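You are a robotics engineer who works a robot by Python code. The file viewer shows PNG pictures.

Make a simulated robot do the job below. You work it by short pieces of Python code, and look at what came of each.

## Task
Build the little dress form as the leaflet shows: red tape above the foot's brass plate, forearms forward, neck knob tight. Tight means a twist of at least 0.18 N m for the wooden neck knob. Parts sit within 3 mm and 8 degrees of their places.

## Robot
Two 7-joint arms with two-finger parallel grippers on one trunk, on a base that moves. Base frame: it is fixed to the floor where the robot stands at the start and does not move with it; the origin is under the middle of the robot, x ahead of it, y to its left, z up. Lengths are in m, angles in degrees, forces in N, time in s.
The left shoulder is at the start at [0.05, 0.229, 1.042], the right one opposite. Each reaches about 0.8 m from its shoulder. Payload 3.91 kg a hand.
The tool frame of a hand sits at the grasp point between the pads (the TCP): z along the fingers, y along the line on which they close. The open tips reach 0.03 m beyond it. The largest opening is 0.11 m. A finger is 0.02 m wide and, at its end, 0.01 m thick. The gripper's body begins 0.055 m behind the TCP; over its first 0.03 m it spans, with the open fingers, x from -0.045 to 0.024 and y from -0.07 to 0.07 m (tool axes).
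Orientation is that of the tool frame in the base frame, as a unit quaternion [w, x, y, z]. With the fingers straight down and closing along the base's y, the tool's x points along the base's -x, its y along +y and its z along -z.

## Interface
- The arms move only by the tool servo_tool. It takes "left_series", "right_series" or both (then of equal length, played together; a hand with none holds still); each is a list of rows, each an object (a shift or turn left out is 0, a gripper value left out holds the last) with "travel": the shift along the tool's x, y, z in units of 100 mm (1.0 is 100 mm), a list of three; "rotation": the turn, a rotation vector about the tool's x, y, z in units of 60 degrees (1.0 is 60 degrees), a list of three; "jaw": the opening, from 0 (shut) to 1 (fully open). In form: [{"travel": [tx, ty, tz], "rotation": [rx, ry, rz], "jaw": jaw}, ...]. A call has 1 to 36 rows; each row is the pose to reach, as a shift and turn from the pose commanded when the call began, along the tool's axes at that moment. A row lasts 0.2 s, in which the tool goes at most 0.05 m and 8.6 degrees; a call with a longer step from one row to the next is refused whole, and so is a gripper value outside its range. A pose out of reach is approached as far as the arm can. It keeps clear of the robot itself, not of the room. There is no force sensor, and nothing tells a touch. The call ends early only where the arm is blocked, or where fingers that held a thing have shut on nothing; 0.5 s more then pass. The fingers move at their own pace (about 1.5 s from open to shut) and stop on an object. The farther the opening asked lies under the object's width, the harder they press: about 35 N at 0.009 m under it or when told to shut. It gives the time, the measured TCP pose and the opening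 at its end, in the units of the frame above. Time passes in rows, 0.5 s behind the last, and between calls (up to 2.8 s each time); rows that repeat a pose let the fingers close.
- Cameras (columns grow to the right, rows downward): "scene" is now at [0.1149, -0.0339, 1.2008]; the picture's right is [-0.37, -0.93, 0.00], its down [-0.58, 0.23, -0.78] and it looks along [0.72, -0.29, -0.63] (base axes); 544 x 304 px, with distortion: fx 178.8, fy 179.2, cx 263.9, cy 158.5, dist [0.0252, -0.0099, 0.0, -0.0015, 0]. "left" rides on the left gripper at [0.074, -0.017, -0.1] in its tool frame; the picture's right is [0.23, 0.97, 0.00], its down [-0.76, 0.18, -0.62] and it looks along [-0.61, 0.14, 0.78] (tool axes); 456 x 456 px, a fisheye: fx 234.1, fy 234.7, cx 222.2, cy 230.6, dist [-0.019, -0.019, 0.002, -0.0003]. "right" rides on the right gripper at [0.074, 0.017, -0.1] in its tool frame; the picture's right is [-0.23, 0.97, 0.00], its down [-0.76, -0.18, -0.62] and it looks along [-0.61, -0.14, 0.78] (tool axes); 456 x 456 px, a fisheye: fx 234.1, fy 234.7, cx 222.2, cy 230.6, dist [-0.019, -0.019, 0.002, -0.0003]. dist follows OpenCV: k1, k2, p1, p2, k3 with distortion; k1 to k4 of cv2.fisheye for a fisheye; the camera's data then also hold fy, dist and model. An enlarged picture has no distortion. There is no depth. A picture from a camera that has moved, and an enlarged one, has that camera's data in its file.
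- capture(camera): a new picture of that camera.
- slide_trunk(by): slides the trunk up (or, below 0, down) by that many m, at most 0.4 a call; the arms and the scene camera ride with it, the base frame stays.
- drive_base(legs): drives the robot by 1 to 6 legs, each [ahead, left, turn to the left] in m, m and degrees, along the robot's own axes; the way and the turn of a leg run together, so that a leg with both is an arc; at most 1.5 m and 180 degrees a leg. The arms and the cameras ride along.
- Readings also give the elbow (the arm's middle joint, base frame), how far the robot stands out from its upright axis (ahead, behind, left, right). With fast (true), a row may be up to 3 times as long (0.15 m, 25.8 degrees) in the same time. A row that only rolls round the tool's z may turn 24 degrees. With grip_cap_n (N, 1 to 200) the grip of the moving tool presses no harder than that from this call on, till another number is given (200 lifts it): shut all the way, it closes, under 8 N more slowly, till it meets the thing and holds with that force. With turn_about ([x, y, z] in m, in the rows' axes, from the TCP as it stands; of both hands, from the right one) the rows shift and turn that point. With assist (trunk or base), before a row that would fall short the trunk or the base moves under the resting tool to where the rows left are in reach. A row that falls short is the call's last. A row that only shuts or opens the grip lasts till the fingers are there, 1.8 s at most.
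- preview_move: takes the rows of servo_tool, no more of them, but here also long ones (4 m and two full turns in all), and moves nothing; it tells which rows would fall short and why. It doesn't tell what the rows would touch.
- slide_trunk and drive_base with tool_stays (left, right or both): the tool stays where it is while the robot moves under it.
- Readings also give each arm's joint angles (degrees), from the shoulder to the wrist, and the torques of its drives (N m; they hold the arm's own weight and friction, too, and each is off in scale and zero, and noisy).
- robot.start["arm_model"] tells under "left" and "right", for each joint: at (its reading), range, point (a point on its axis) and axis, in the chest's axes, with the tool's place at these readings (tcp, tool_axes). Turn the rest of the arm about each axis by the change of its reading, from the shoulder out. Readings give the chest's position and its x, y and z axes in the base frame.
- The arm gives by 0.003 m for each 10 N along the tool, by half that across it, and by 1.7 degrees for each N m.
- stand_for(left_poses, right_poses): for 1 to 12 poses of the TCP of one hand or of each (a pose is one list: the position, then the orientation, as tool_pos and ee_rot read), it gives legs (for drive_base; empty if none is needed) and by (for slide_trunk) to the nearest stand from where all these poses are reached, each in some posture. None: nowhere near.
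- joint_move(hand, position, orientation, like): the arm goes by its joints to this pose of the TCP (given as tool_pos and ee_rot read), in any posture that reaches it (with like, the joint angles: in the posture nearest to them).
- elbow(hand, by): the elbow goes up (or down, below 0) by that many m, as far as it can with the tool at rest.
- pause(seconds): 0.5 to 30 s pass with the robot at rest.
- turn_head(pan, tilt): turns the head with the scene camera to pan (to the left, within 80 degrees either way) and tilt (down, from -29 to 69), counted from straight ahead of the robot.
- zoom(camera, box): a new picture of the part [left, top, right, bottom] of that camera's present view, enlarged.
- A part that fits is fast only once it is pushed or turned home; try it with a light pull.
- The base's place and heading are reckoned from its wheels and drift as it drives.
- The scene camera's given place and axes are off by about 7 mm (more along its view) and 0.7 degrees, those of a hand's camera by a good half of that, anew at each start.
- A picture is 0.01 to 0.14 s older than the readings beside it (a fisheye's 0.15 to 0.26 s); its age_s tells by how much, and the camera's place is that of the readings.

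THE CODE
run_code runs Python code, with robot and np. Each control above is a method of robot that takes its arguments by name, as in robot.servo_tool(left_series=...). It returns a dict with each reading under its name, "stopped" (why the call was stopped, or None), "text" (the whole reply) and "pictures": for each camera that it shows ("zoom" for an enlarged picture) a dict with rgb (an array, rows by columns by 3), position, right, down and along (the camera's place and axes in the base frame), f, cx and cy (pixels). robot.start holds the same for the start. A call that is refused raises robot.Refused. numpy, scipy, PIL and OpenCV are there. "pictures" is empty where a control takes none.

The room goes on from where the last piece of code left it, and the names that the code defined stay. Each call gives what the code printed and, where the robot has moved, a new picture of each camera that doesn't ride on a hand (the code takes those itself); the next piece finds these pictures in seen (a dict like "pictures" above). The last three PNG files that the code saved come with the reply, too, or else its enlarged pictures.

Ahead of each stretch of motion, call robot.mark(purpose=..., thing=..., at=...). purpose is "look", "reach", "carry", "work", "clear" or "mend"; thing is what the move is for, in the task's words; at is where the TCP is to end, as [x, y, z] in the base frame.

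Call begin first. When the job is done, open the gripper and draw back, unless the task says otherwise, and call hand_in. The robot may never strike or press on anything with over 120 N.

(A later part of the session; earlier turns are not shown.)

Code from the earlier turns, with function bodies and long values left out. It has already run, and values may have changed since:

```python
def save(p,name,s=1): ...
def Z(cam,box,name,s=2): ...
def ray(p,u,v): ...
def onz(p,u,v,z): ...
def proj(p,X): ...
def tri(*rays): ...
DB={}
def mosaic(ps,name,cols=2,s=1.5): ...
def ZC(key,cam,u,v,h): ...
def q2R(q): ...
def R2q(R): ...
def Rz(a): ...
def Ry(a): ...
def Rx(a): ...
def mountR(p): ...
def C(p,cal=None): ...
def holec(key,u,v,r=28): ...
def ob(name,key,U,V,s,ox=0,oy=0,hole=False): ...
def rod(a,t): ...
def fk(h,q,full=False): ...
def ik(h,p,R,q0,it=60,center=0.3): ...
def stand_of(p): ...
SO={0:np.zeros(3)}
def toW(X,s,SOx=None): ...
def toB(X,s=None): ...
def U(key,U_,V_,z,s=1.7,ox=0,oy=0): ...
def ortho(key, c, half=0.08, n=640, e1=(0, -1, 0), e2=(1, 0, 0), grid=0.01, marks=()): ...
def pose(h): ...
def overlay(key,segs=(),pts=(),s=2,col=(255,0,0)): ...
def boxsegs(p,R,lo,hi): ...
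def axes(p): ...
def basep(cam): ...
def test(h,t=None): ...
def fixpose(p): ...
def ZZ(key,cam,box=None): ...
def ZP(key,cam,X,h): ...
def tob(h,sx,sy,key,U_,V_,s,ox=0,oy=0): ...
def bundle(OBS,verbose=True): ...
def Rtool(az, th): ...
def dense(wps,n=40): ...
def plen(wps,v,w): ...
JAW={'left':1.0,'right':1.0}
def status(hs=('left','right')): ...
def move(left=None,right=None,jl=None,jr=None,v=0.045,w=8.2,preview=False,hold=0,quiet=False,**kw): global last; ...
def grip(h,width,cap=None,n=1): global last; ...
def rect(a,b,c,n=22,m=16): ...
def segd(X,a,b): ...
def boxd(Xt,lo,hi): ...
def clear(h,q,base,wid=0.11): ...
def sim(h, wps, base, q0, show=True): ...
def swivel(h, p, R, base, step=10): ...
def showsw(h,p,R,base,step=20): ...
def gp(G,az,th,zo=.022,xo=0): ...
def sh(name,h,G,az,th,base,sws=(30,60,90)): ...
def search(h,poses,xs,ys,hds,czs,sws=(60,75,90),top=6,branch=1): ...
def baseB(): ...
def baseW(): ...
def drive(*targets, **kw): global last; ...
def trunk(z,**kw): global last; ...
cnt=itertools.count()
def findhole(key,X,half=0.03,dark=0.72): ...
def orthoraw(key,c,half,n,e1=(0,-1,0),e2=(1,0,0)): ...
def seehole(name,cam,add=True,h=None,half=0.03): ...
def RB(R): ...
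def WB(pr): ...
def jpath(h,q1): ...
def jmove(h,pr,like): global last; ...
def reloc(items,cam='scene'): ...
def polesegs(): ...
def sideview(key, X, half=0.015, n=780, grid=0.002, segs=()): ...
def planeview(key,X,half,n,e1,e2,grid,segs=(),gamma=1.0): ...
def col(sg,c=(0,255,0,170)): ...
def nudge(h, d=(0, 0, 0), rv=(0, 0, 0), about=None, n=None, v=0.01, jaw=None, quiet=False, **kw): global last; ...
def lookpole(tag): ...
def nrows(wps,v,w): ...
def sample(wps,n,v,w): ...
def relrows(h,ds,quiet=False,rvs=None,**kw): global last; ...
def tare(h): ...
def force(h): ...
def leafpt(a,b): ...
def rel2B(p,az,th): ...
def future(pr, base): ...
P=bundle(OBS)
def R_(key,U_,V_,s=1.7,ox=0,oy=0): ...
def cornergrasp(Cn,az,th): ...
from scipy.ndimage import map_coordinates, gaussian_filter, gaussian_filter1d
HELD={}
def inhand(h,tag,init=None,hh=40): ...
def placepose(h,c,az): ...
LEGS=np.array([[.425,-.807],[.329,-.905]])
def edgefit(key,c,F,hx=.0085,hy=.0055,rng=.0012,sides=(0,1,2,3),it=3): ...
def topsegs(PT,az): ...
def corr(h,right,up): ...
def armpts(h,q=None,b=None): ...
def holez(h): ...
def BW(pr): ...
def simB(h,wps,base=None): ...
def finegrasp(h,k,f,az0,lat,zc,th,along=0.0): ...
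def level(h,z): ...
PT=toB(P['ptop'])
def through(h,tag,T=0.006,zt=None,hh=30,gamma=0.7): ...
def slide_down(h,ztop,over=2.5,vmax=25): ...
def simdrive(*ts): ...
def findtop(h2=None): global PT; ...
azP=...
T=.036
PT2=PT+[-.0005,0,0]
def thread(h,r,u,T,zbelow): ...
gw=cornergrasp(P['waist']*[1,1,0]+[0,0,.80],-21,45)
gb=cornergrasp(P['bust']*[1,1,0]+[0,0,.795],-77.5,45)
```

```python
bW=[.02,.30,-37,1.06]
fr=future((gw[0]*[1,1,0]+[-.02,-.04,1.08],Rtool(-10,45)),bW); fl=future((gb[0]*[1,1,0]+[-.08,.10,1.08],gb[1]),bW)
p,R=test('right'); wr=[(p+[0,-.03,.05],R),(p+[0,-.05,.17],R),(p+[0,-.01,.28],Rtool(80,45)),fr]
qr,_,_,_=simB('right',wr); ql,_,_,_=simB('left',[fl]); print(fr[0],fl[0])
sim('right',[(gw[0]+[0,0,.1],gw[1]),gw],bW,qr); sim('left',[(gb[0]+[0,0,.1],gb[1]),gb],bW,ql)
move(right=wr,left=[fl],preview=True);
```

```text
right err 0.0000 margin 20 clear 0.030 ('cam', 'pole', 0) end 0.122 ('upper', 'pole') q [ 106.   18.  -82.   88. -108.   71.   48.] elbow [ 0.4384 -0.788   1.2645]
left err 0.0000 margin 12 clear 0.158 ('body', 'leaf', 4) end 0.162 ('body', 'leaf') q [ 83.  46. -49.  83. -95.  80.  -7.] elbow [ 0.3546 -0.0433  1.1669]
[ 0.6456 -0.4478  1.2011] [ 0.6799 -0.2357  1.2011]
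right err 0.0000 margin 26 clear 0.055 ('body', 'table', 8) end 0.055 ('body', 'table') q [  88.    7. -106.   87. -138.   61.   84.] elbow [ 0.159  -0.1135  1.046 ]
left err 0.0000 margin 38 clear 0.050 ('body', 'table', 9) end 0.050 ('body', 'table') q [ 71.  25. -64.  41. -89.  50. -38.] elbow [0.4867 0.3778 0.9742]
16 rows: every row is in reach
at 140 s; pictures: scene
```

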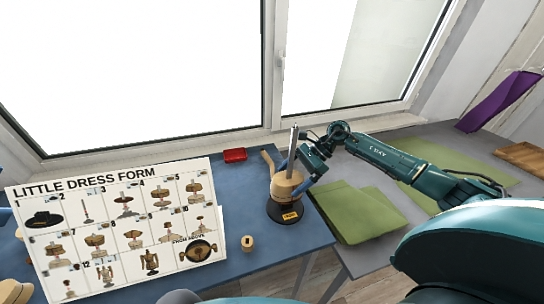

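```python
if move(right=wr,left=[fl],jr=0.095,v=0.042):
    ZP('s41','scene',toB([.552,-.736,.89]),26)
    robot.mark(purpose='reach',thing='waist slice',at=gw[0].tolist())
    if simdrive((.04,-.1,-17),bW)>0.04:
        drive((.04,-.1,-17),bW[:3]); trunk(1.06); status()
        reloc(['waist','neck']); seehole('bust','left'); seehole('waist','right')
        mosaic([ZZ('r41','right'),ZZ('l41','left'),DB['s41']],'a.png',2,1.5)
```

```text
t 143.8 stopped None base [0.0796, -0.4845, 0.6] chest 1.1809
left [ 0.6797 -0.2356  1.2017] az -39.89 th 45.09 roll 0.07 w 0.1067 
  q [74.6, 38.5, -31.8, 83.0, -105.7, 90.3, -8.8] tau [8.98, 2.52, 5.72, 1.35, -0.31, -0.97, 0.08] elbow [0.3739, -0.0663, 1.1311]
right [ 0.6472 -0.448   1.2002] az 27.53 th 45.17 roll 0.32 w 0.0957 
  q [90.2, 12.7, -61.4, 87.7, -122.7, 85.8, 40.4] tau [10.1, 0.09, 4.25, 0.72, -0.42, -0.78, -0.02] elbow [0.4415, -0.7581, 1.193]
left (np.float64(0.16204615088516502), 'body', 'leaf')
right (np.float64(0.05584960825288755), 'upper', 'pole')
[[ -0.103   0.383 -18.66 ]
 [ -0.2     0.349 -20.   ]] None -> [  0.023    0.2857 -37.0403   1.1807]
trunk None [0.0301, 0.2973, 1.0621]
t 153.1 stopped None base [0.028, 0.2955, -38.1] chest 1.0621
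left [0.6479 0.1129 1.0821] az -78.85 th 45.01 roll 0.04 w 0.1067 
  q [74.4, 38.3, -31.6, 83.1, -105.9, 90.4, -8.8] tau [8.83, 3.34, 5.63, 1.54, -0.24, -1.03, 0.06] elbow [0.5168, 0.4369, 1.0109]
right [ 0.4884 -0.0303  1.0798] az -11.31 th 45.15 roll 0.28 w 0.0957 
  q [90.0, 12.8, -61.2, 87.9, -122.8, 85.9, 40.3] tau [9.77, 0.29, 4.06, 0.73, -0.44, -0.81, 0.01] elbow [0.1331, -0.1427, 1.0714]
s_waist_50 [0.5229 0.0028 0.8274] d [ 0.002  -0.0174] az 157.8 [11. 17.]
s_neck_51 [ 0.4514 -0.5818  0.8053] d [-0.0046 -0.0164] az 158.2 [10.2 16.2]
stand [-0.0026 -0.0008  0.0297] [  0.0187   0.2973 -36.4      1.0621]
l_bust_52 [ 0.7284 -0.0053  0.8296] d [-0.0009 -0.0004] az 101.4 [10.9 16.9]
r_waist_53 [0.5217 0.003  0.8274] d [-0.0013  0.0002] az 157.9 [10.8 16.9]
at 153 s; pictures: scene, a.png
```

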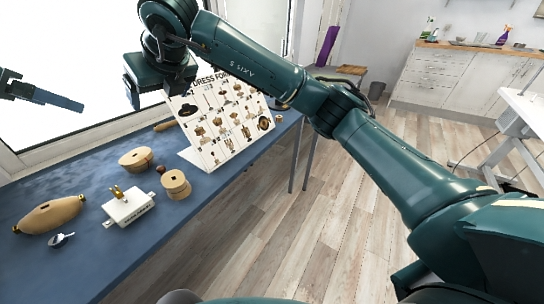

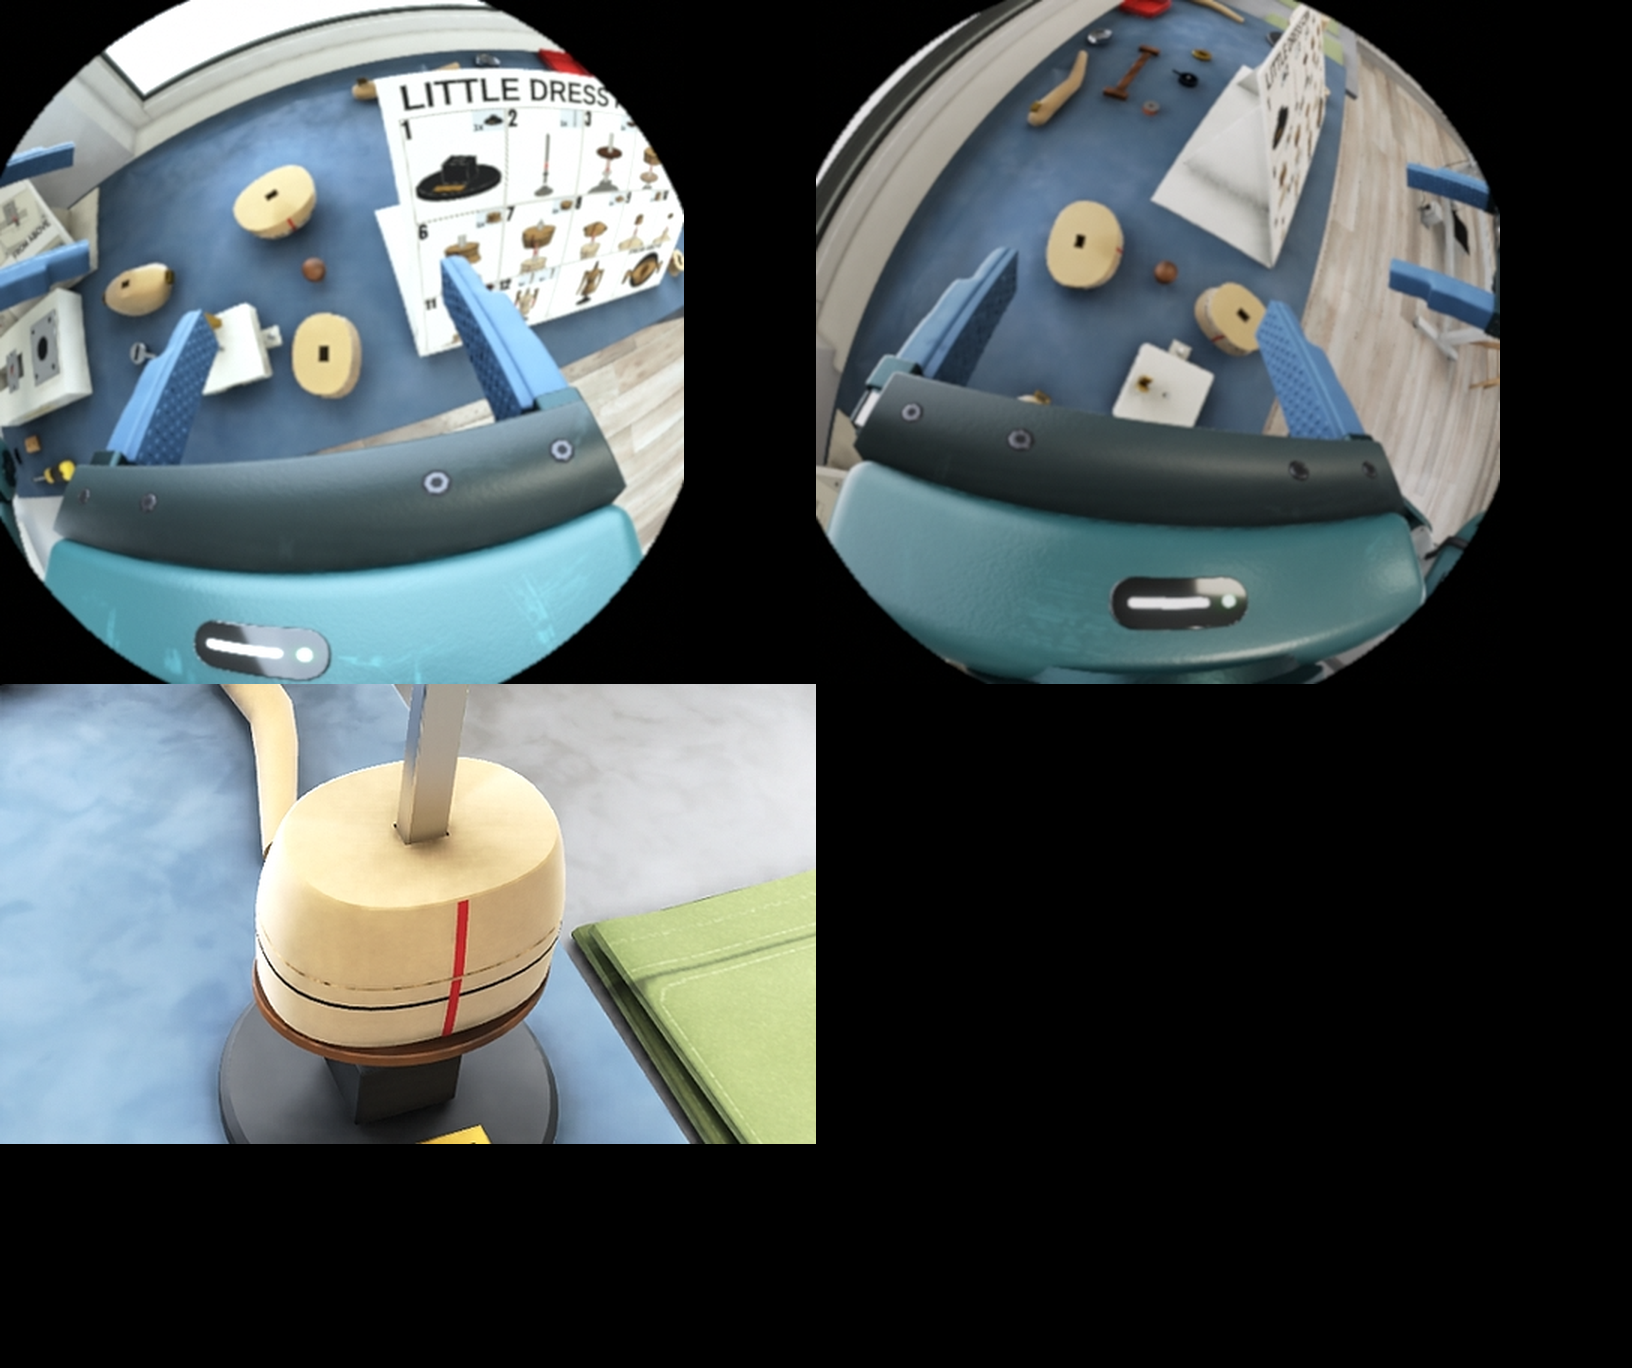

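```python
Xw=toB(P['waist']); Xb=toB(P['bust']); ZP('s42','scene',Xw-[0,0,.02],16); ZP('l42','left',Xb,45)
Xb2=toB(P['bust'],2); Xs2=toB(P['shoulder'],2)
mosaic([ortho('s42',Xw*[1,1,0]+[0,0,.8003],.06,780,-Rz(-22.2)[:,1],[0,0,1],.005),ortho('r_bust_14',Xb2*[1,1,0]+[0,0,.8003],.06,780,-Rz(102)[:,1],[0,0,1],.005),ortho('r_shoulder_16',Xs2*[1,1,0]+[0,0,.8003],.06,780,-Rz(79.5)[:,1],[0,0,1],.005),ortho('l42',Xb,.06,780,-Rz(-78.6)[:,1],Rz(-78.6)[:,0],.005)],'a.png',2,1)
```

```text
at 153 s; pictures: a.png
```

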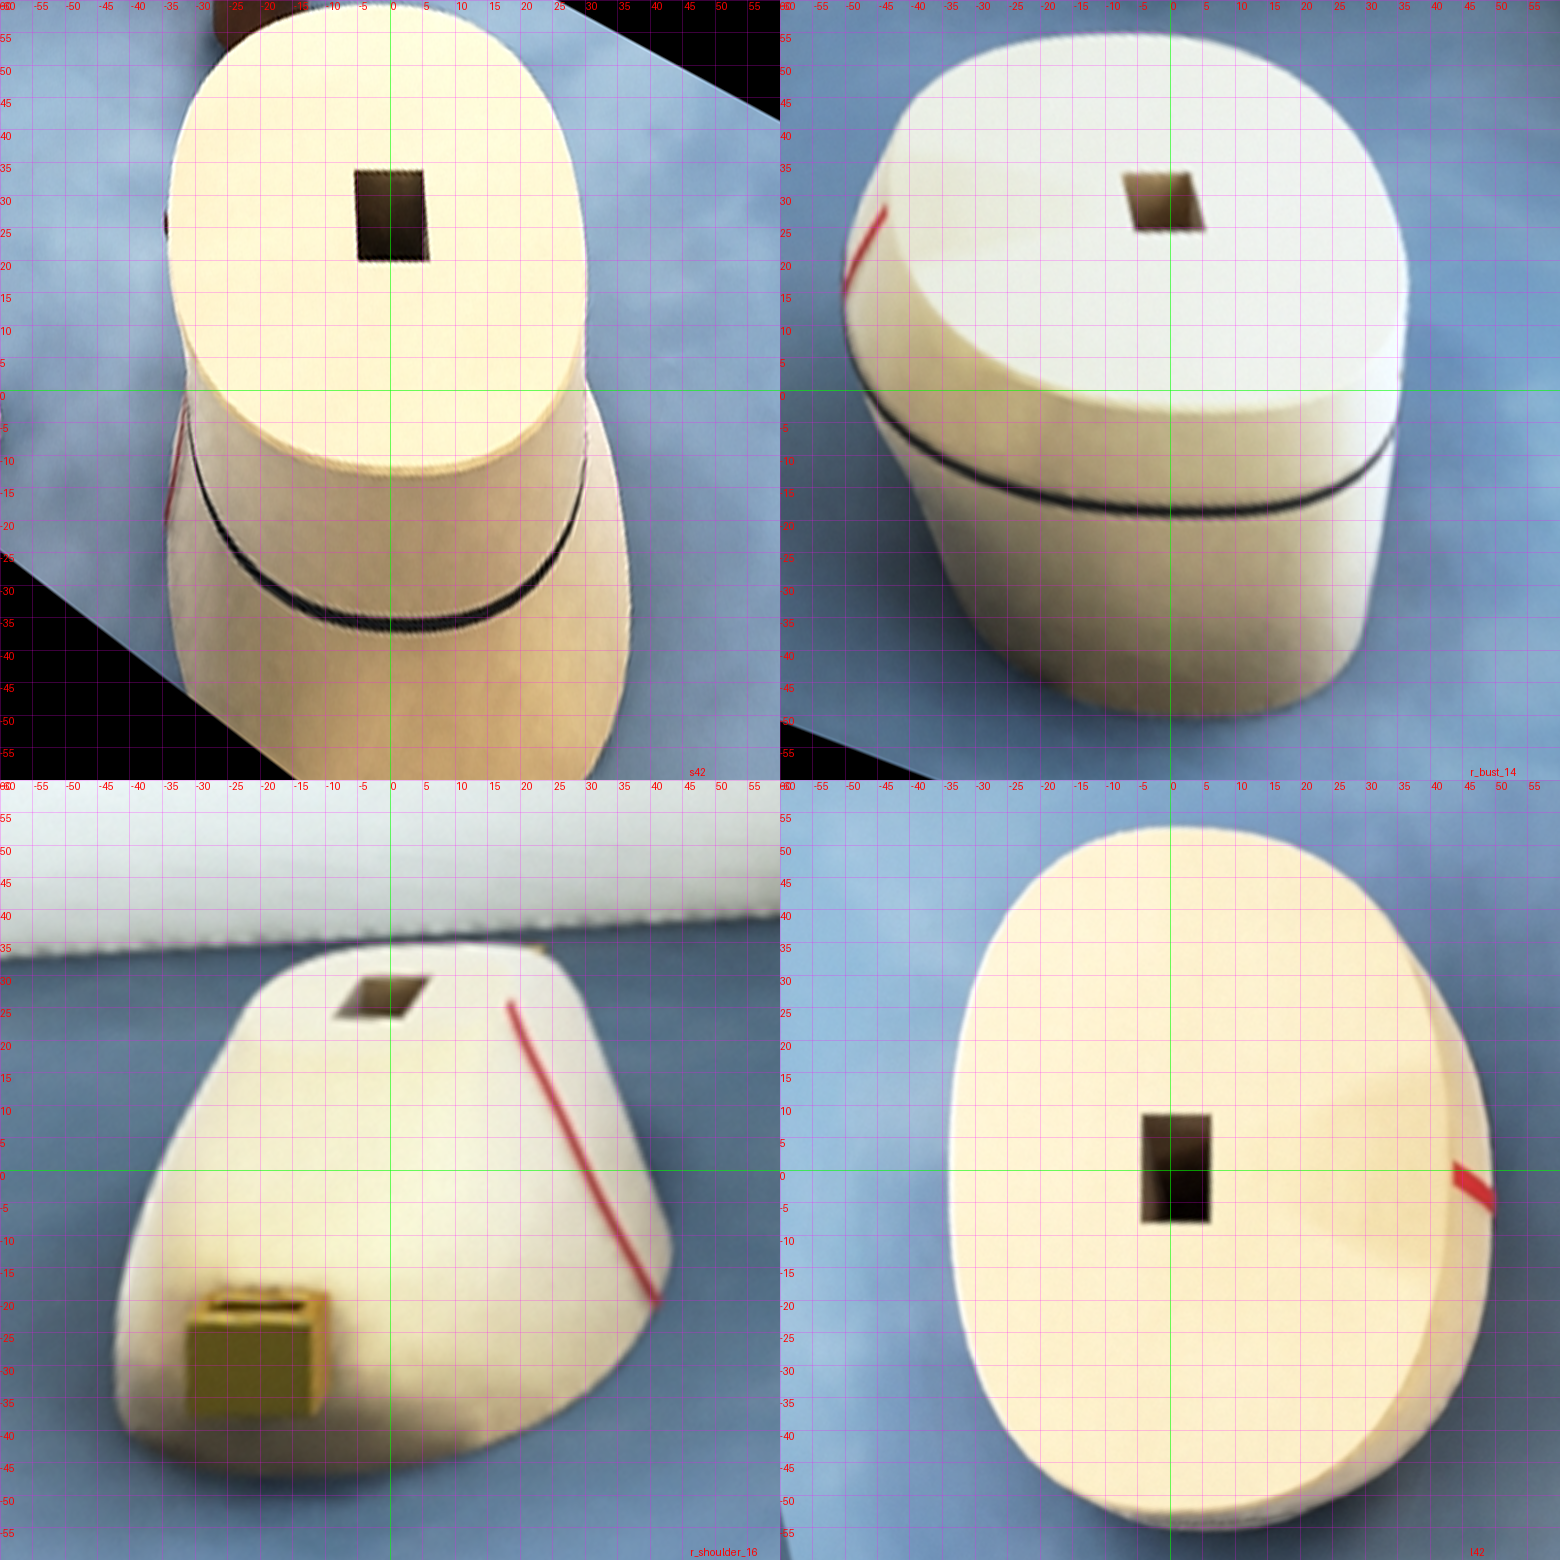

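```python
gR=cornergrasp(np.array([.5220,.003,.810])+Rz(-22.1)@[0,.0022,0],-22.1,45)
gL=cornergrasp(np.array([.7284,-.0053,.805])+Rz(-78.6)@[-.001,-.0072,0],-78.6,55)
wr=[(gR[0]+[-.005,0,.15],gR[1]),(gR[0]+[0,0,.04],gR[1])]; wl=[(gL[0]+[-.005,.01,.15],gL[1]),(gL[0]+[0,0,.045],gL[1])]
simB('right',wr+[gR]); simB('left',wl+[gL]); r=move(right=wr+[gR],left=wl+[gL],preview=True)
if 'every' in r['text']:
    robot.mark(purpose='reach',thing='waist slice and bust slice',at=gR[0].tolist())
    move(right=wr,left=wl,jr=0.088,v=0.04)
    kr,fr_=seehole('waist','right',h=45,add=False); kl,fl_=seehole('bust','left',h=45,add=False)
    mosaic([ZZ('r43','right'),ZZ('l43','left')],'a.png',2,1.7)
```

```text
right err 0.0000 margin 25 clear 0.065 ('body', 'table', 8) end 0.065 ('body', 'table') q [  87.    8. -103.   88. -139.   63.   81.] elbow [ 0.1581 -0.1188  1.0411]
left err 0.0000 margin 28 clear 0.075 ('body', 'table', 9) end 0.075 ('body', 'table') q [ 76.  18. -65.  33. -96.  60. -34.] elbow [0.4782 0.3414 0.9991]
9 rows: every row is in reach
t 155.2 stopped None base [0.028, 0.2955, -38.1] chest 1.0621
left [0.7192 0.0043 0.8793] az -78.50 th 55.13 roll -0.06 w 0.1067 
  q [74.9, 16.7, -44.9, 36.1, -113.8, 69.7, -32.1] tau [11.9, 1.1, 4.11, 3.27, -0.12, -0.73, -0.01] elbow [0.4891, 0.3254, 0.9964]
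right [0.509  0.0091 0.8762] az -22.02 th 45.03 roll 0.14 w 0.0898 
  q [72.7, 7.8, -78.3, 89.1, -147.2, 77.1, 63.3] tau [9.58, -2.07, 4.42, 1.76, -0.49, -0.39, -0.04] elbow [0.1442, -0.1125, 0.9737]
r_waist_54 [0.5212 0.0026 0.8274] d [-0.0017 -0.0003] az 157.9 [10.8 16.8]
l_bust_55 [ 0.7288 -0.0043  0.8296] d [-0.0005  0.0006] az 100.3 [10.8 17. ]
at 155 s; pictures: scene, a.png
```

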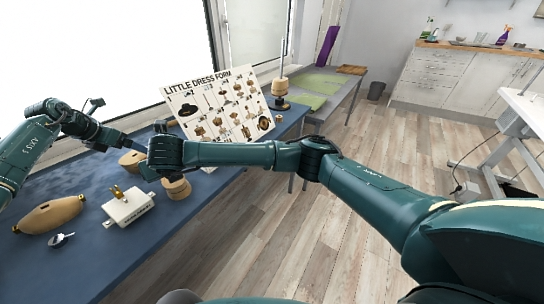

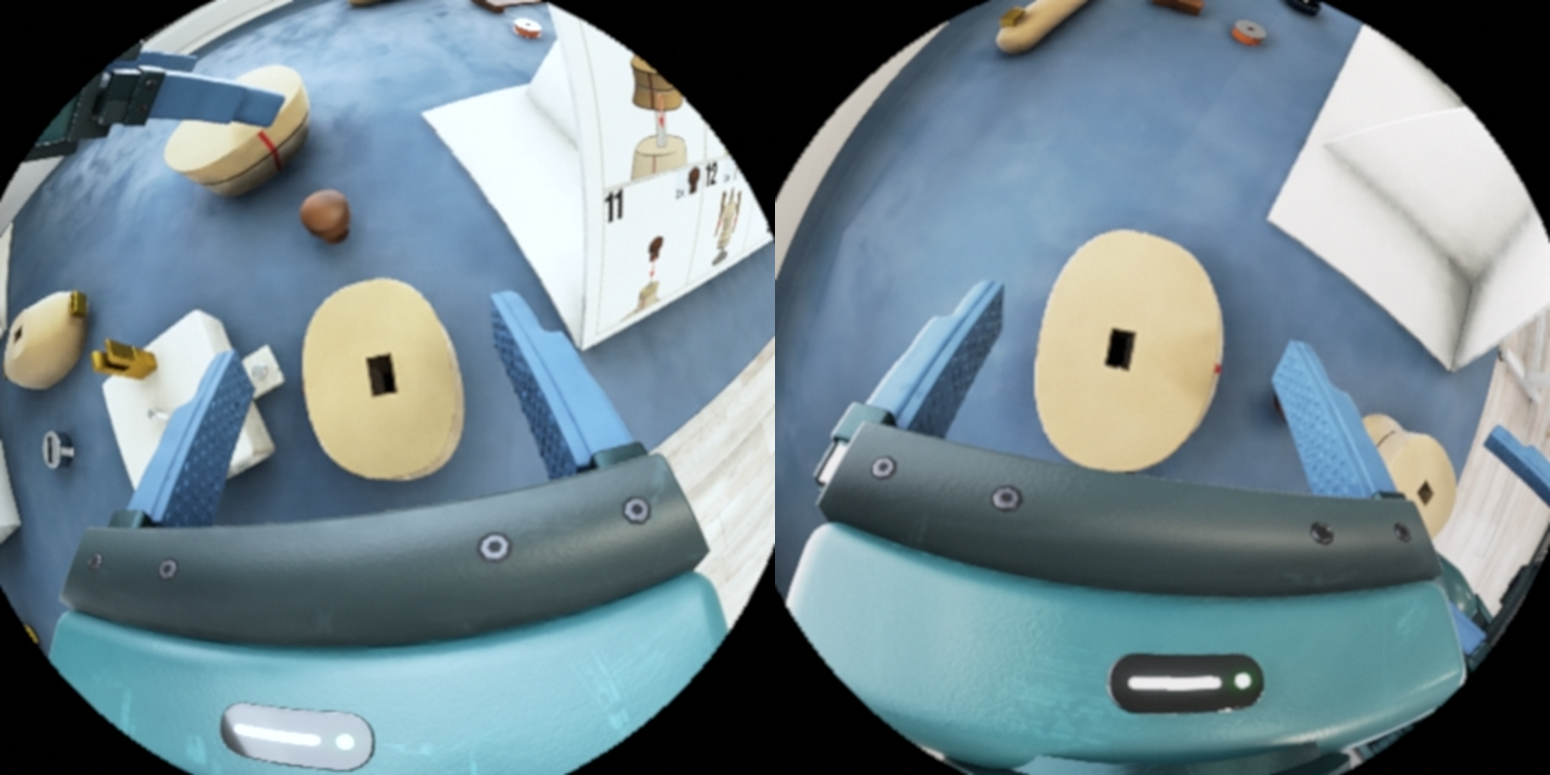

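```python
ZP('r43_knob','right',toB([.632,-.003,.8]),30)
gR,cFr=finegrasp('right',kr,fr_,-22,.0022,.810,45); gL,cFl=finegrasp('left',kl,fl_,-78,-.0072,.805,55,-.001)
move(right=[gR],left=[gL],jl=0.103,v=0.02)
inhand('right','w0',cFr); inhand('left','b0',cFl)
last=robot.servo_tool(left_series=[{'jaw':0}],right_series=[{'jaw':0}],grip_cap_n=25); JAW.update(left=0,right=0); status()
inhand('right','w1',level('right',.8274)); inhand('left','b1',level('left',.8296))
robot.mark(purpose='carry',thing='waist slice',at=[.552,-.75,1.0])
move(right=[(gR[0]+[0,0,.05],gR[1])],left=[(gL[0]+[0,0,.05],gL[1])],v=0.025)
inhand('right','w2'); inhand('left','b2')
mosaic([through('right','w0',.048,zt=holez('right')[2]-.048)[1],through('left','b0',.05,zt=holez('left')[2]-.05)[1]],'b.png',2,1)
mosaic([ZZ('r44','right'),ZZ('l44','left')],'a.png',2,1.7)
```

```text
hole [0.5213 0.0026 0.8274] -22.343807639185243 [16.7255 10.756 ] 0.012608221088644922
hole [ 0.7287 -0.0043  0.8296] -78.85766400632826 [16.8561 10.7765] 0.014141621281930625
t 156.4 stopped None base [0.028, 0.2955, -38.1] chest 1.0621
left [0.7192 0.003  0.8358] az -79.03 th 55.04 roll 0.09 w 0.1038 
  q [72.3, 15.1, -45.1, 31.7, -113.0, 65.2, -36.3] tau [11.18, 1.61, 3.7, 3.9, -0.17, -0.65, 0.13] elbow [0.4831, 0.3166, 0.9834]
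right [0.5088 0.0107 0.8387] az -22.65 th 44.99 roll 0.20 w 0.0898 
  q [69.2, 7.6, -80.7, 87.4, -151.2, 74.2, 65.3] tau [9.43, -2.18, 4.28, 2.04, -0.49, -0.5, -0.11] elbow [0.1422, -0.1101, 0.9581]
r_in_w0 tool mm [ 2.47  2.86 18.55] shift [ 0.25 -0.31  0.  ] turn -0.14 size [16.72 10.77] res 0.005 up [0. 0. 1.]
l_in_b0 tool mm [ 4.15 -7.2  10.51] shift [ 0.47 -0.76  0.  ] turn 0.02 size [16.89 10.73] res 0.008 up [0. 0. 1.]
t 158.4 stopped None base [0.028, 0.2955, -38.1] chest 1.0621
left [0.7198 0.0025 0.8358] az -79.08 th 54.74 roll -0.13 w 0.0831 
  q [72.0, 15.3, -45.1, 32.3, -112.9, 64.9, -36.2] tau [10.29, 1.87, 3.12, 2.7, -0.19, -0.01, 0.04] elbow [0.482, 0.3173, 0.9807]
right [0.509  0.0109 0.8387] az -22.66 th 44.99 roll 0.20 w 0.0625 
  q [69.2, 7.5, -80.7, 87.3, -151.2, 74.2, 65.3] tau [9.65, -2.22, 4.55, 2.13, -0.55, -0.56, -0.06] elbow [0.1422, -0.1101, 0.9581]
r_in_w1 tool mm [ 2.46  2.53 18.53] shift [-0.03  0.34  0.  ] turn -0.06 size [16.85 10.86] res 0.007 up [0. 0. 1.]
l_in_b1 tool mm [ 3.65 -7.25 10.2 ] shift [-0.59  0.06  0.  ] turn 0.11 size [16.95 10.9 ] res 0.008 up [0. 0. 1.]
t 159.5 stopped None base [0.028, 0.2955, -38.1] chest 1.062
left [0.7199 0.0049 0.8845] az -78.98 th 54.97 roll -0.00 w 0.0831 
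  q [75.7, 16.9, -45.7, 36.0, -112.7, 70.1, -32.4] tau [11.86, 1.17, 4.07, 4.0, -0.09, -0.71, 0.1] elbow [0.4879, 0.3236, 1.0009]
right [0.5097 0.0112 0.8892] az -22.08 th 44.85 roll -0.29 w 0.0625 
  q [73.3, 7.6, -77.1, 89.6, -146.6, 78.1, 63.0] tau [9.96, -1.16, 4.62, 1.91, -0.64, -0.63, -0.03] elbow [0.1458, -0.1153, 0.9772]
r_in_w2 tool mm [ 2.5   2.48 18.56] shift [ 0.05  0.05 -0.  ] turn 0.01 size [16.83 10.84] res 0.005 up [-0.0056 -0.007   1.    ]
l_in_b2 tool mm [ 3.65 -7.28 10.2 ] shift [0.   0.03 0.  ] turn -0.07 size [16.95 10.9 ] res 0.007 up [ 0.0028 -0.0035  1.    ]
hole top [0.5226 0.0033 0.8779] gap 0.0 mm az -21.97 up [-0.0056 -0.007   1.    ]
hole top [ 0.7288 -0.0024  0.8782] gap 0.0 mm az -78.76 up [ 0.0028 -0.0035  1.    ]
at 160 s; pictures: scene, b.png, a.png
```

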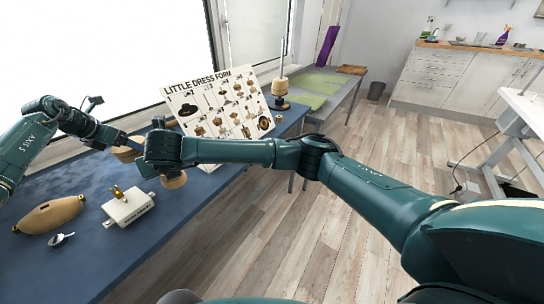

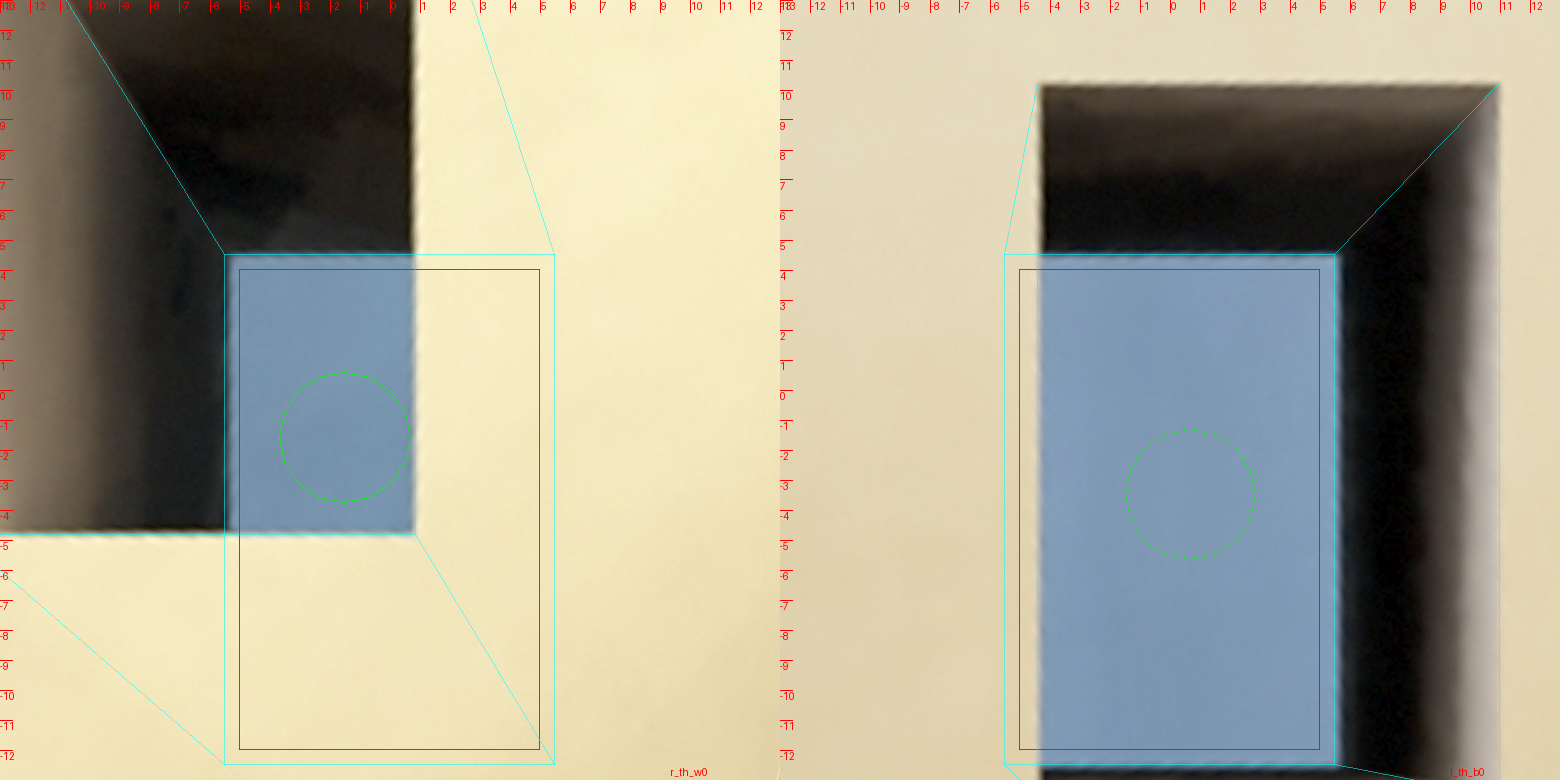

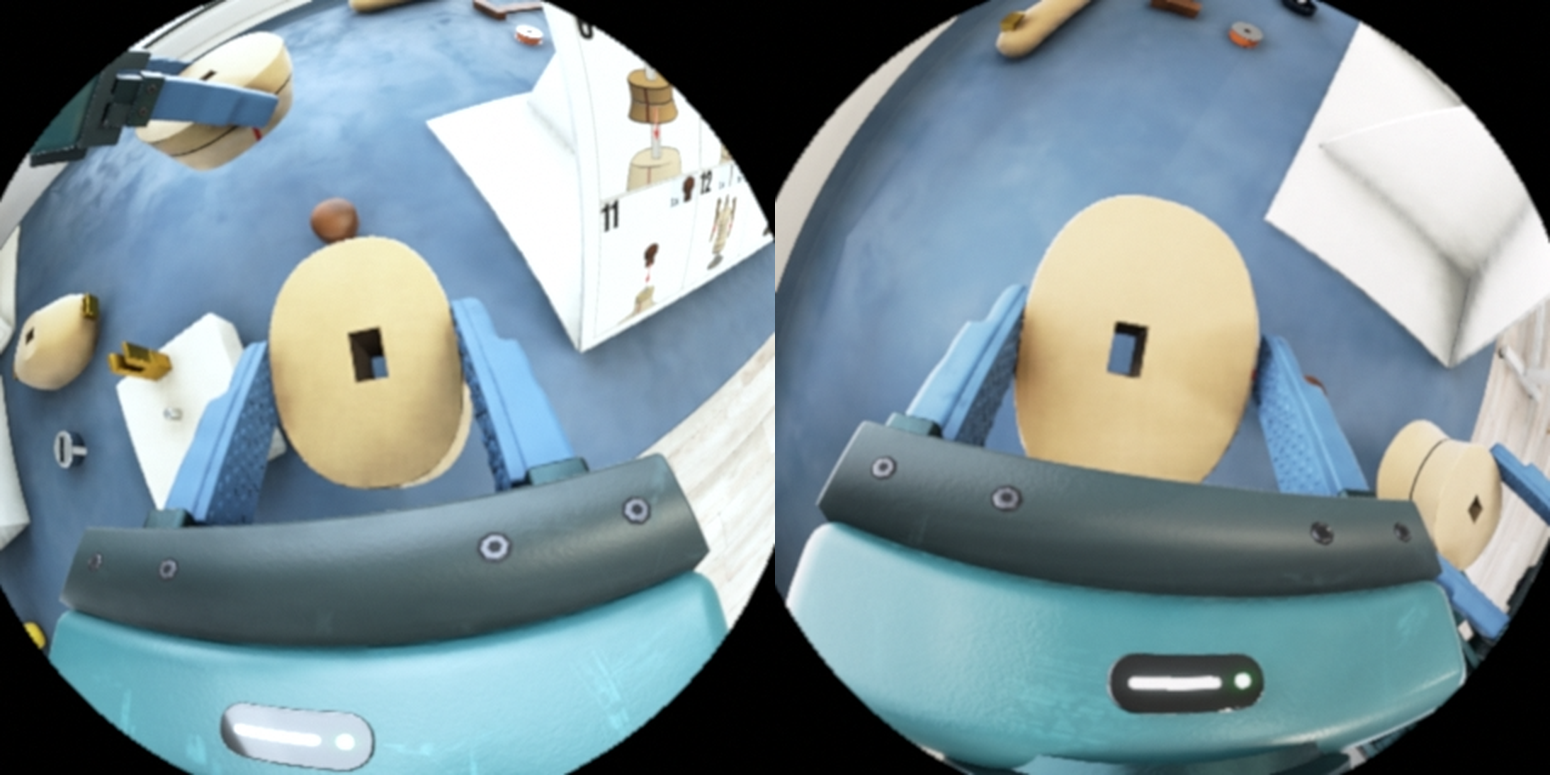

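```python
def table_(h,poses,base,sws=(60,75,90)):
    for p,R in poses:
        for sw,q,m in swivel(h,p,R,base,15):
            if sw in sws and q[5]>0: c=clear(h,q,base); print('   ',h,sw,q.round(0),'m%.0f'%m,'%.3f'%c[0],c[1:])
bC=[.025,-.58,-15,1.24]
print(np.linalg.norm(LEGS-bC[:2],axis=1))
table_('right',[placepose('right',[.552,-.736,z],87.8) for z in(1.21,.984)],bC,(60,75))
table_('left',[placepose('left',[.552,-.736,z],-92.2) for z in(1.21,1.034)],bC,(45,60,75))
fr=future(placepose('right',[.55,-.735,1.215],87.8),bC); fl=future(placepose('left',[.53,-.48,1.215],-85),bC)
wr=[(gR[0]+[-.04,-.01,.14],Rtool(-12,45)),fr]; wl=[(gL[0]+[-.02,.03,.13],gL[1]),fl]; print(fr[0],fl[0])
simB('right',wr); simB('left',wl); move(right=wr,left=wl,preview=True);
```

```text
[0.4599 0.445 ]
    right 60 [ 86.  18. -57.  61. -70.  92. -55.] m23 0.131 ('body', 'pole')
    right 75 [ 94.  21. -72.  61. -57.  85. -59.] m30 0.131 ('body', 'pole')
    right 60 [ 64.  19. -60.  61. -80.  78. -71.] m37 0.020 ('cam', 'pole')
    right 75 [ 71.  22. -76.  61. -66.  71. -74.] m44 0.020 ('cam', 'pole')
    left 45 [  77.   11.  -42.   77. -103.   97.  -20.] m18 0.131 ('body', 'pole')
    left 60 [ 85.  17. -55.  77. -91.  87. -19.] m28 0.131 ('body', 'pole')
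    left 75 [ 93.  21. -70.  77. -80.  78. -20.] m37 0.131 ('body', 'pole')
    left 45 [  57.   14.  -47.   82. -112.   83.  -28.] m32 0.021 ('body', 'pole')
    left 60 [  65.   20.  -61.   82. -102.   73.  -25.] m42 0.021 ('body', 'pole')
    left 75 [ 75.  24. -76.  82. -91.  63. -24.] m47 0.021 ('body', 'pole')
[ 0.4437 -0.0637  1.0483] [0.5299 0.2018 1.0432]
right err 0.0000 margin 23 clear 0.125 ('body', 'leaf', 0) end 0.136 ('body', 'leaf') q [ 94.  22. -72.  61. -57.  86. -58.] elbow [ 0.103  -0.1689  1.0879]
left err 0.0000 margin 28 clear 0.131 ('body', 'leaf', 0) end 0.215 ('upper', 'table') q [ 84.  63. -57. 105. -69.  86. -25.] elbow [0.4792 0.5771 1.0572]
14 rows: every row is in reach
at 160 s; pictures: scene
```

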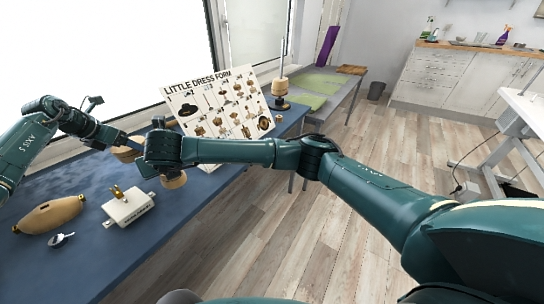

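```python
if move(right=wr,left=wl,v=0.04,w=7.5):
    trunk(1.24)
    if simdrive((.0,-.15,-25),bC)>0.04:
        drive((.0,-.15,-25),bC[:3]); status(); reloc(['neck']); azP=87.8-np.degrees(SO[max(SO)][2])
        inhand('right','w3'); inhand('left','b3')
        Fc=toB(P['F1']*.5+P['F3']*.5); ZP('s45b','scene',Fc,14)
        mosaic(findtop()+[ortho('s45b',Fc,.04,780,-Rz(azP)[:,0],-Rz(azP)[:,1],grid=.005)],'a.png',2,1)
```

```text
t 162.9 stopped None base [0.028, 0.2955, -38.1] chest 1.0613
left [0.5297 0.2008 1.044 ] az -108.04 th 54.59 roll 0.01 w 0.0831 
  q [65.5, 52.4, -28.7, 104.6, -80.3, 100.7, -20.5] tau [7.23, 3.58, 5.99, -1.06, -0.2, -0.86, 0.07] elbow [0.5093, 0.5175, 0.9961]
right [ 0.4444 -0.0657  1.0482] az 64.27 th 44.60 roll 0.05 w 0.0625 
  q [85.5, 16.4, -53.0, 59.8, -72.9, 94.5, -54.6] tau [11.73, -0.02, 3.59, 2.43, 0.47, -0.74, 0.0] elbow [0.1175, -0.1575, 1.0477]
trunk None [0.0302, 0.298, 1.2375]
left (np.float64(0.19473432841888635), 'body', 'leaf')
right (np.float64(0.1019935790191107), 'body', 'pole')
[[ 0.213 -0.395 11.4  ]
 [ 0.171 -0.396 10.   ]] None -> [  0.016   -0.5666 -15.3      1.2389]
t 173.4 stopped None base [0.002, -0.5678, -17.0] chest 1.2389
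left [ 0.5046 -0.4757  1.2222] az -86.66 th 54.57 roll 0.05 w 0.0831 
  q [65.7, 52.5, -28.8, 104.6, -80.2, 100.6, -20.4] tau [6.74, 4.8, 6.41, -0.64, -0.05, -0.98, 0.01] elbow [0.3662, -0.1902, 1.1752]
right [ 0.5216 -0.7543  1.2268] az 86.16 th 44.72 roll -0.06 w 0.0625 
  q [86.1, 16.5, -53.9, 59.5, -72.0, 94.4, -55.1] tau [11.72, -0.44, 3.57, 2.0, 0.5, -0.63, -0.02] elbow [0.2522, -0.9622, 1.2294]
s_neck_56 [ 0.4525 -0.5656  0.8053] d [0.0011 0.0164] az 160.4 [10.8 16.7]
stand [-0.0032 -0.0172  0.0297] [  0.0154  -0.583  -15.3      1.2389]
r_in_w3 tool mm [ 2.43  2.52 18.49] shift [-0.1  -0.04 -0.  ] turn -0.03 size [16.81 10.84] res 0.008 up [ 0.0043 -0.005   1.    ]
l_in_b3 tool mm [ 3.68 -7.29 10.22] shift [ 0.03  0.01 -0.  ] turn -0.10 size [16.95 10.96] res 0.008 up [0.0028 0.0032 1.    ]
at 173 s; pictures: scene, a.png
```

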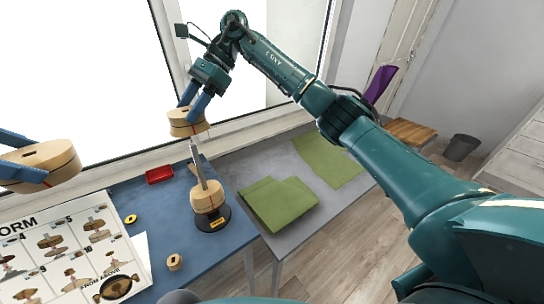

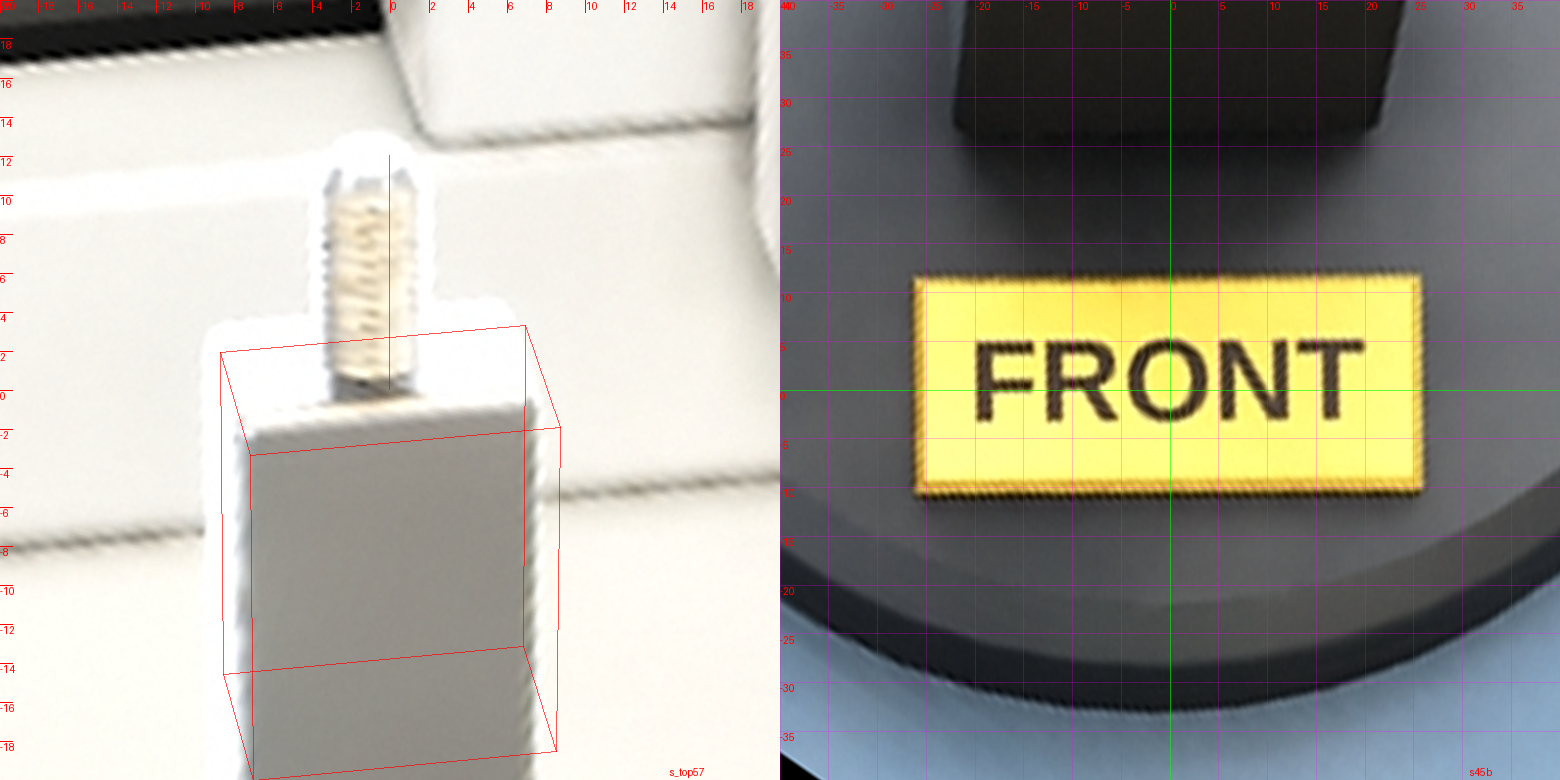

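```python
T=.048; PT2=PT+[.0013,.0006,0]; azP+=.3
move(right=[placepose('right',PT2+[0,0,T+.026],azP),placepose('right',PT2+[0,0,T+.004],azP)],v=0.015); tare('right')
mosaic(through('right','w1',T),'a.png',2,1)
```

```text
t 175.0 stopped None base [0.002, -0.568, -17.0] chest 1.238
right [ 0.5315 -0.7505  1.1786] az 86.15 th 44.91 roll 0.44 w 0.0625 
  q [81.6, 16.2, -55.6, 59.8, -74.2, 90.6, -58.6] tau [11.19, -0.91, 3.72, 1.98, 0.52, -0.67, -0.11] elbow [0.2495, -0.959, 1.2057]
hole top [ 0.5351 -0.7359  1.1673] gap 4.6 mm az 86.23 up [-0.0043 -0.0011  1.    ]
at 175 s; pictures: scene, a.png
```

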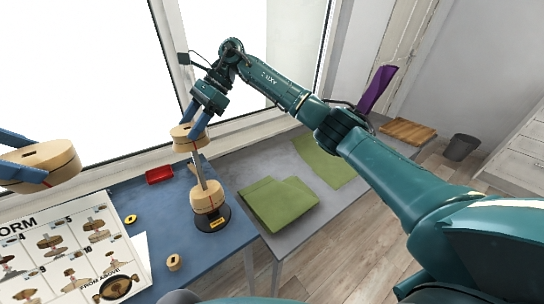

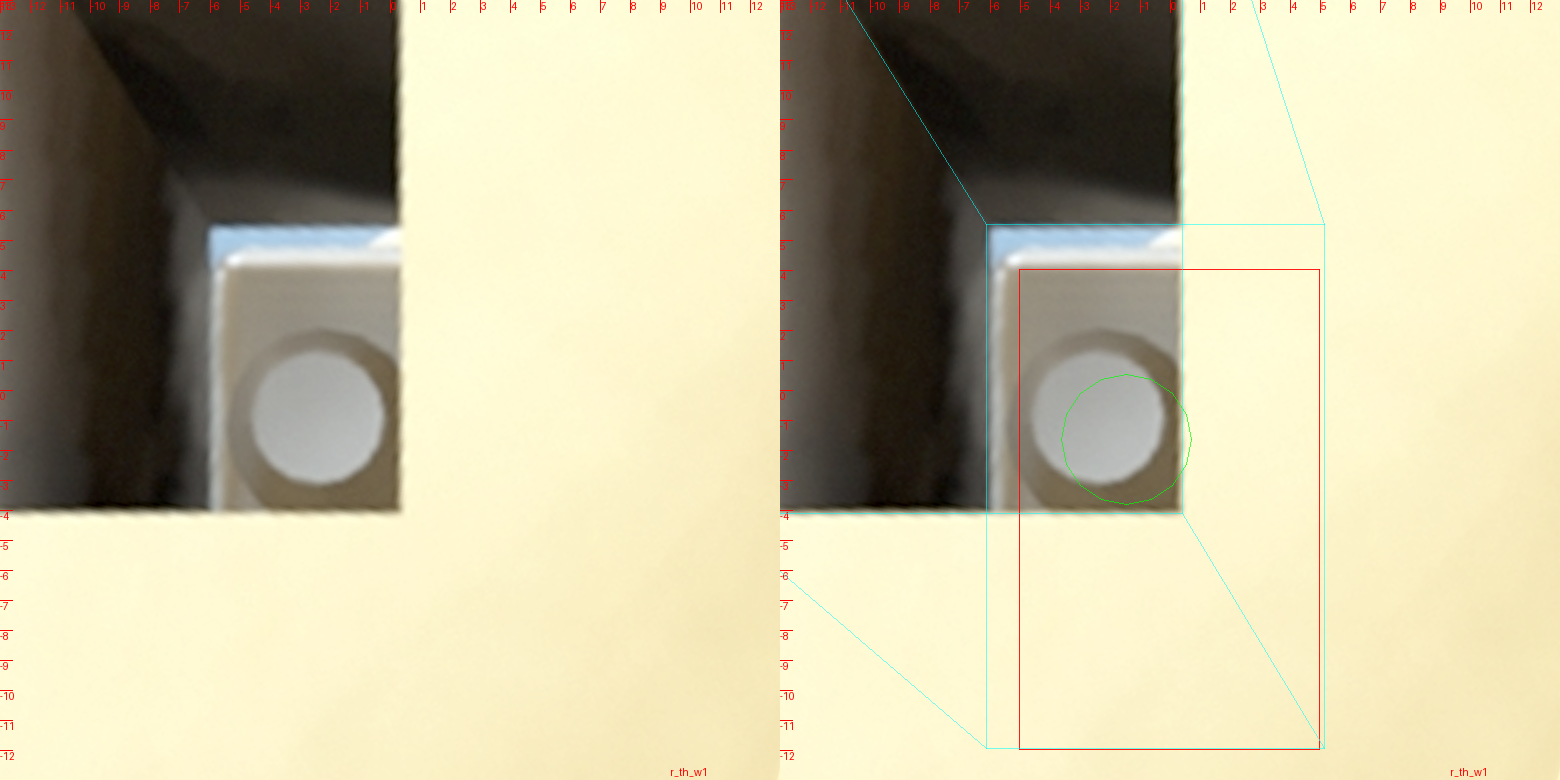

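```python
def studoff(h,T):
    p,R=test(h); c=p+R@HELD[h][0]; F=R@HELD[h][1]; k='so%d'%next(cnt); ZP(k,h,c,30)
    X=c-F[:,2]*(c[2]-PT[2]-.0135); n=320; g=gaussian_filter(orthoraw(k,X,.008,n,-F[:,1],F[:,0]).astype(float),(1,1,0)); px=16/n
    a=np.linspace(0,2*np.pi,48,endpoint=False); best=(0,)
    gy=np.gradient(g,axis=0); gx=np.gradient(g,axis=1); cs=np.arange(-70,71); CU,CV=np.meshgrid(cs,cs)
    for r in(1.95,2.0,2.05,2.1):
        uu=np.round(n/2-.5+CU[...,None]+r/px*np.cos(a)).astype(int); vv=np.round(n/2-.5+CV[...,None]+r/px*np.sin(a)).astype(int)
        rad=np.linalg.norm(gx[vv,uu]*np.cos(a)[:,None]+gy[vv,uu]*np.sin(a)[:,None],axis=-1); tan=np.linalg.norm(-gx[vv,uu]*np.sin(a)[:,None]+gy[vv,uu]*np.cos(a)[:,None],axis=-1)
        s=np.sqrt(np.maximum(rad-2*tan,0)).mean(-1); i=np.unravel_index(s.argmax(),s.shape); best=max(best,(s[i],CU[i]*px,-CV[i]*px,r))
    print('stud score %.2f right %.2f up %.2f r %.2f'%best,'gap %.1f'%((c[2]-T-PT[2])*1000)); return best[1],best[2],best[0]
print(studoff('right',T))
def align_thread(h,r,u,T,zbelow,tag):
    d=corr(h,r,u); relrows(h,[d+[0,0,-1.6],d+[0,0,-2]],quiet=True)
    r,u,s=studoff(h,T); ims=through(h,tag,T)
    ok=s>1.8 and max(abs(r),abs(u))<.7 and thread(h,r,u,T,zbelow)
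    return ok,ims
ok,ims=align_thread('right',-1.0,.8,T,.9355,'w2')
mosaic(ims,'b.png',2,1); mosaic([ZP('r46z','right',holez('right'),70),ZP('s46','scene',toB([.552,-.736,.93]),28)],'a.png',2,1.5)
```

```text
stud score 4.29 right -0.90 up 0.70 r 2.05 gap 4.6
(np.float64(-0.9), np.float64(0.7000000000000001), np.float64(4.285760974821161))
stud score 4.57 right -0.20 up -0.20 r 2.00 gap 2.3
hole top [ 0.5327 -0.7347  1.165 ] gap 2.3 mm az 86.16 up [-0.0056 -0.0005  1.    ]
  pushes with [-0.7 -0.6  0.8]
went down 17.4
travel 164.1280016808091 lateral to socket axis [0.0687 0.0535]
t 179.6 stopped None base [0.0019, -0.568, -17.0] chest 1.2381
right [ 0.5285 -0.749   0.995 ] az 86.20 th 44.79 roll 0.43 w 0.0625 
  q [64.7, 16.7, -60.3, 58.1, -79.4, 78.3, -72.5] tau [9.61, 0.06, 2.25, 2.7, 0.09, -0.37, -0.06] elbow [0.2267, -0.9499, 1.1181]
  moved mm [  -1.    -0.1 -164. ]
  pushes with [-1.6  0.  -2.6]
hole top [ 0.5321 -0.7343  0.9837]
at 180 s; pictures: scene, b.png, a.png
```

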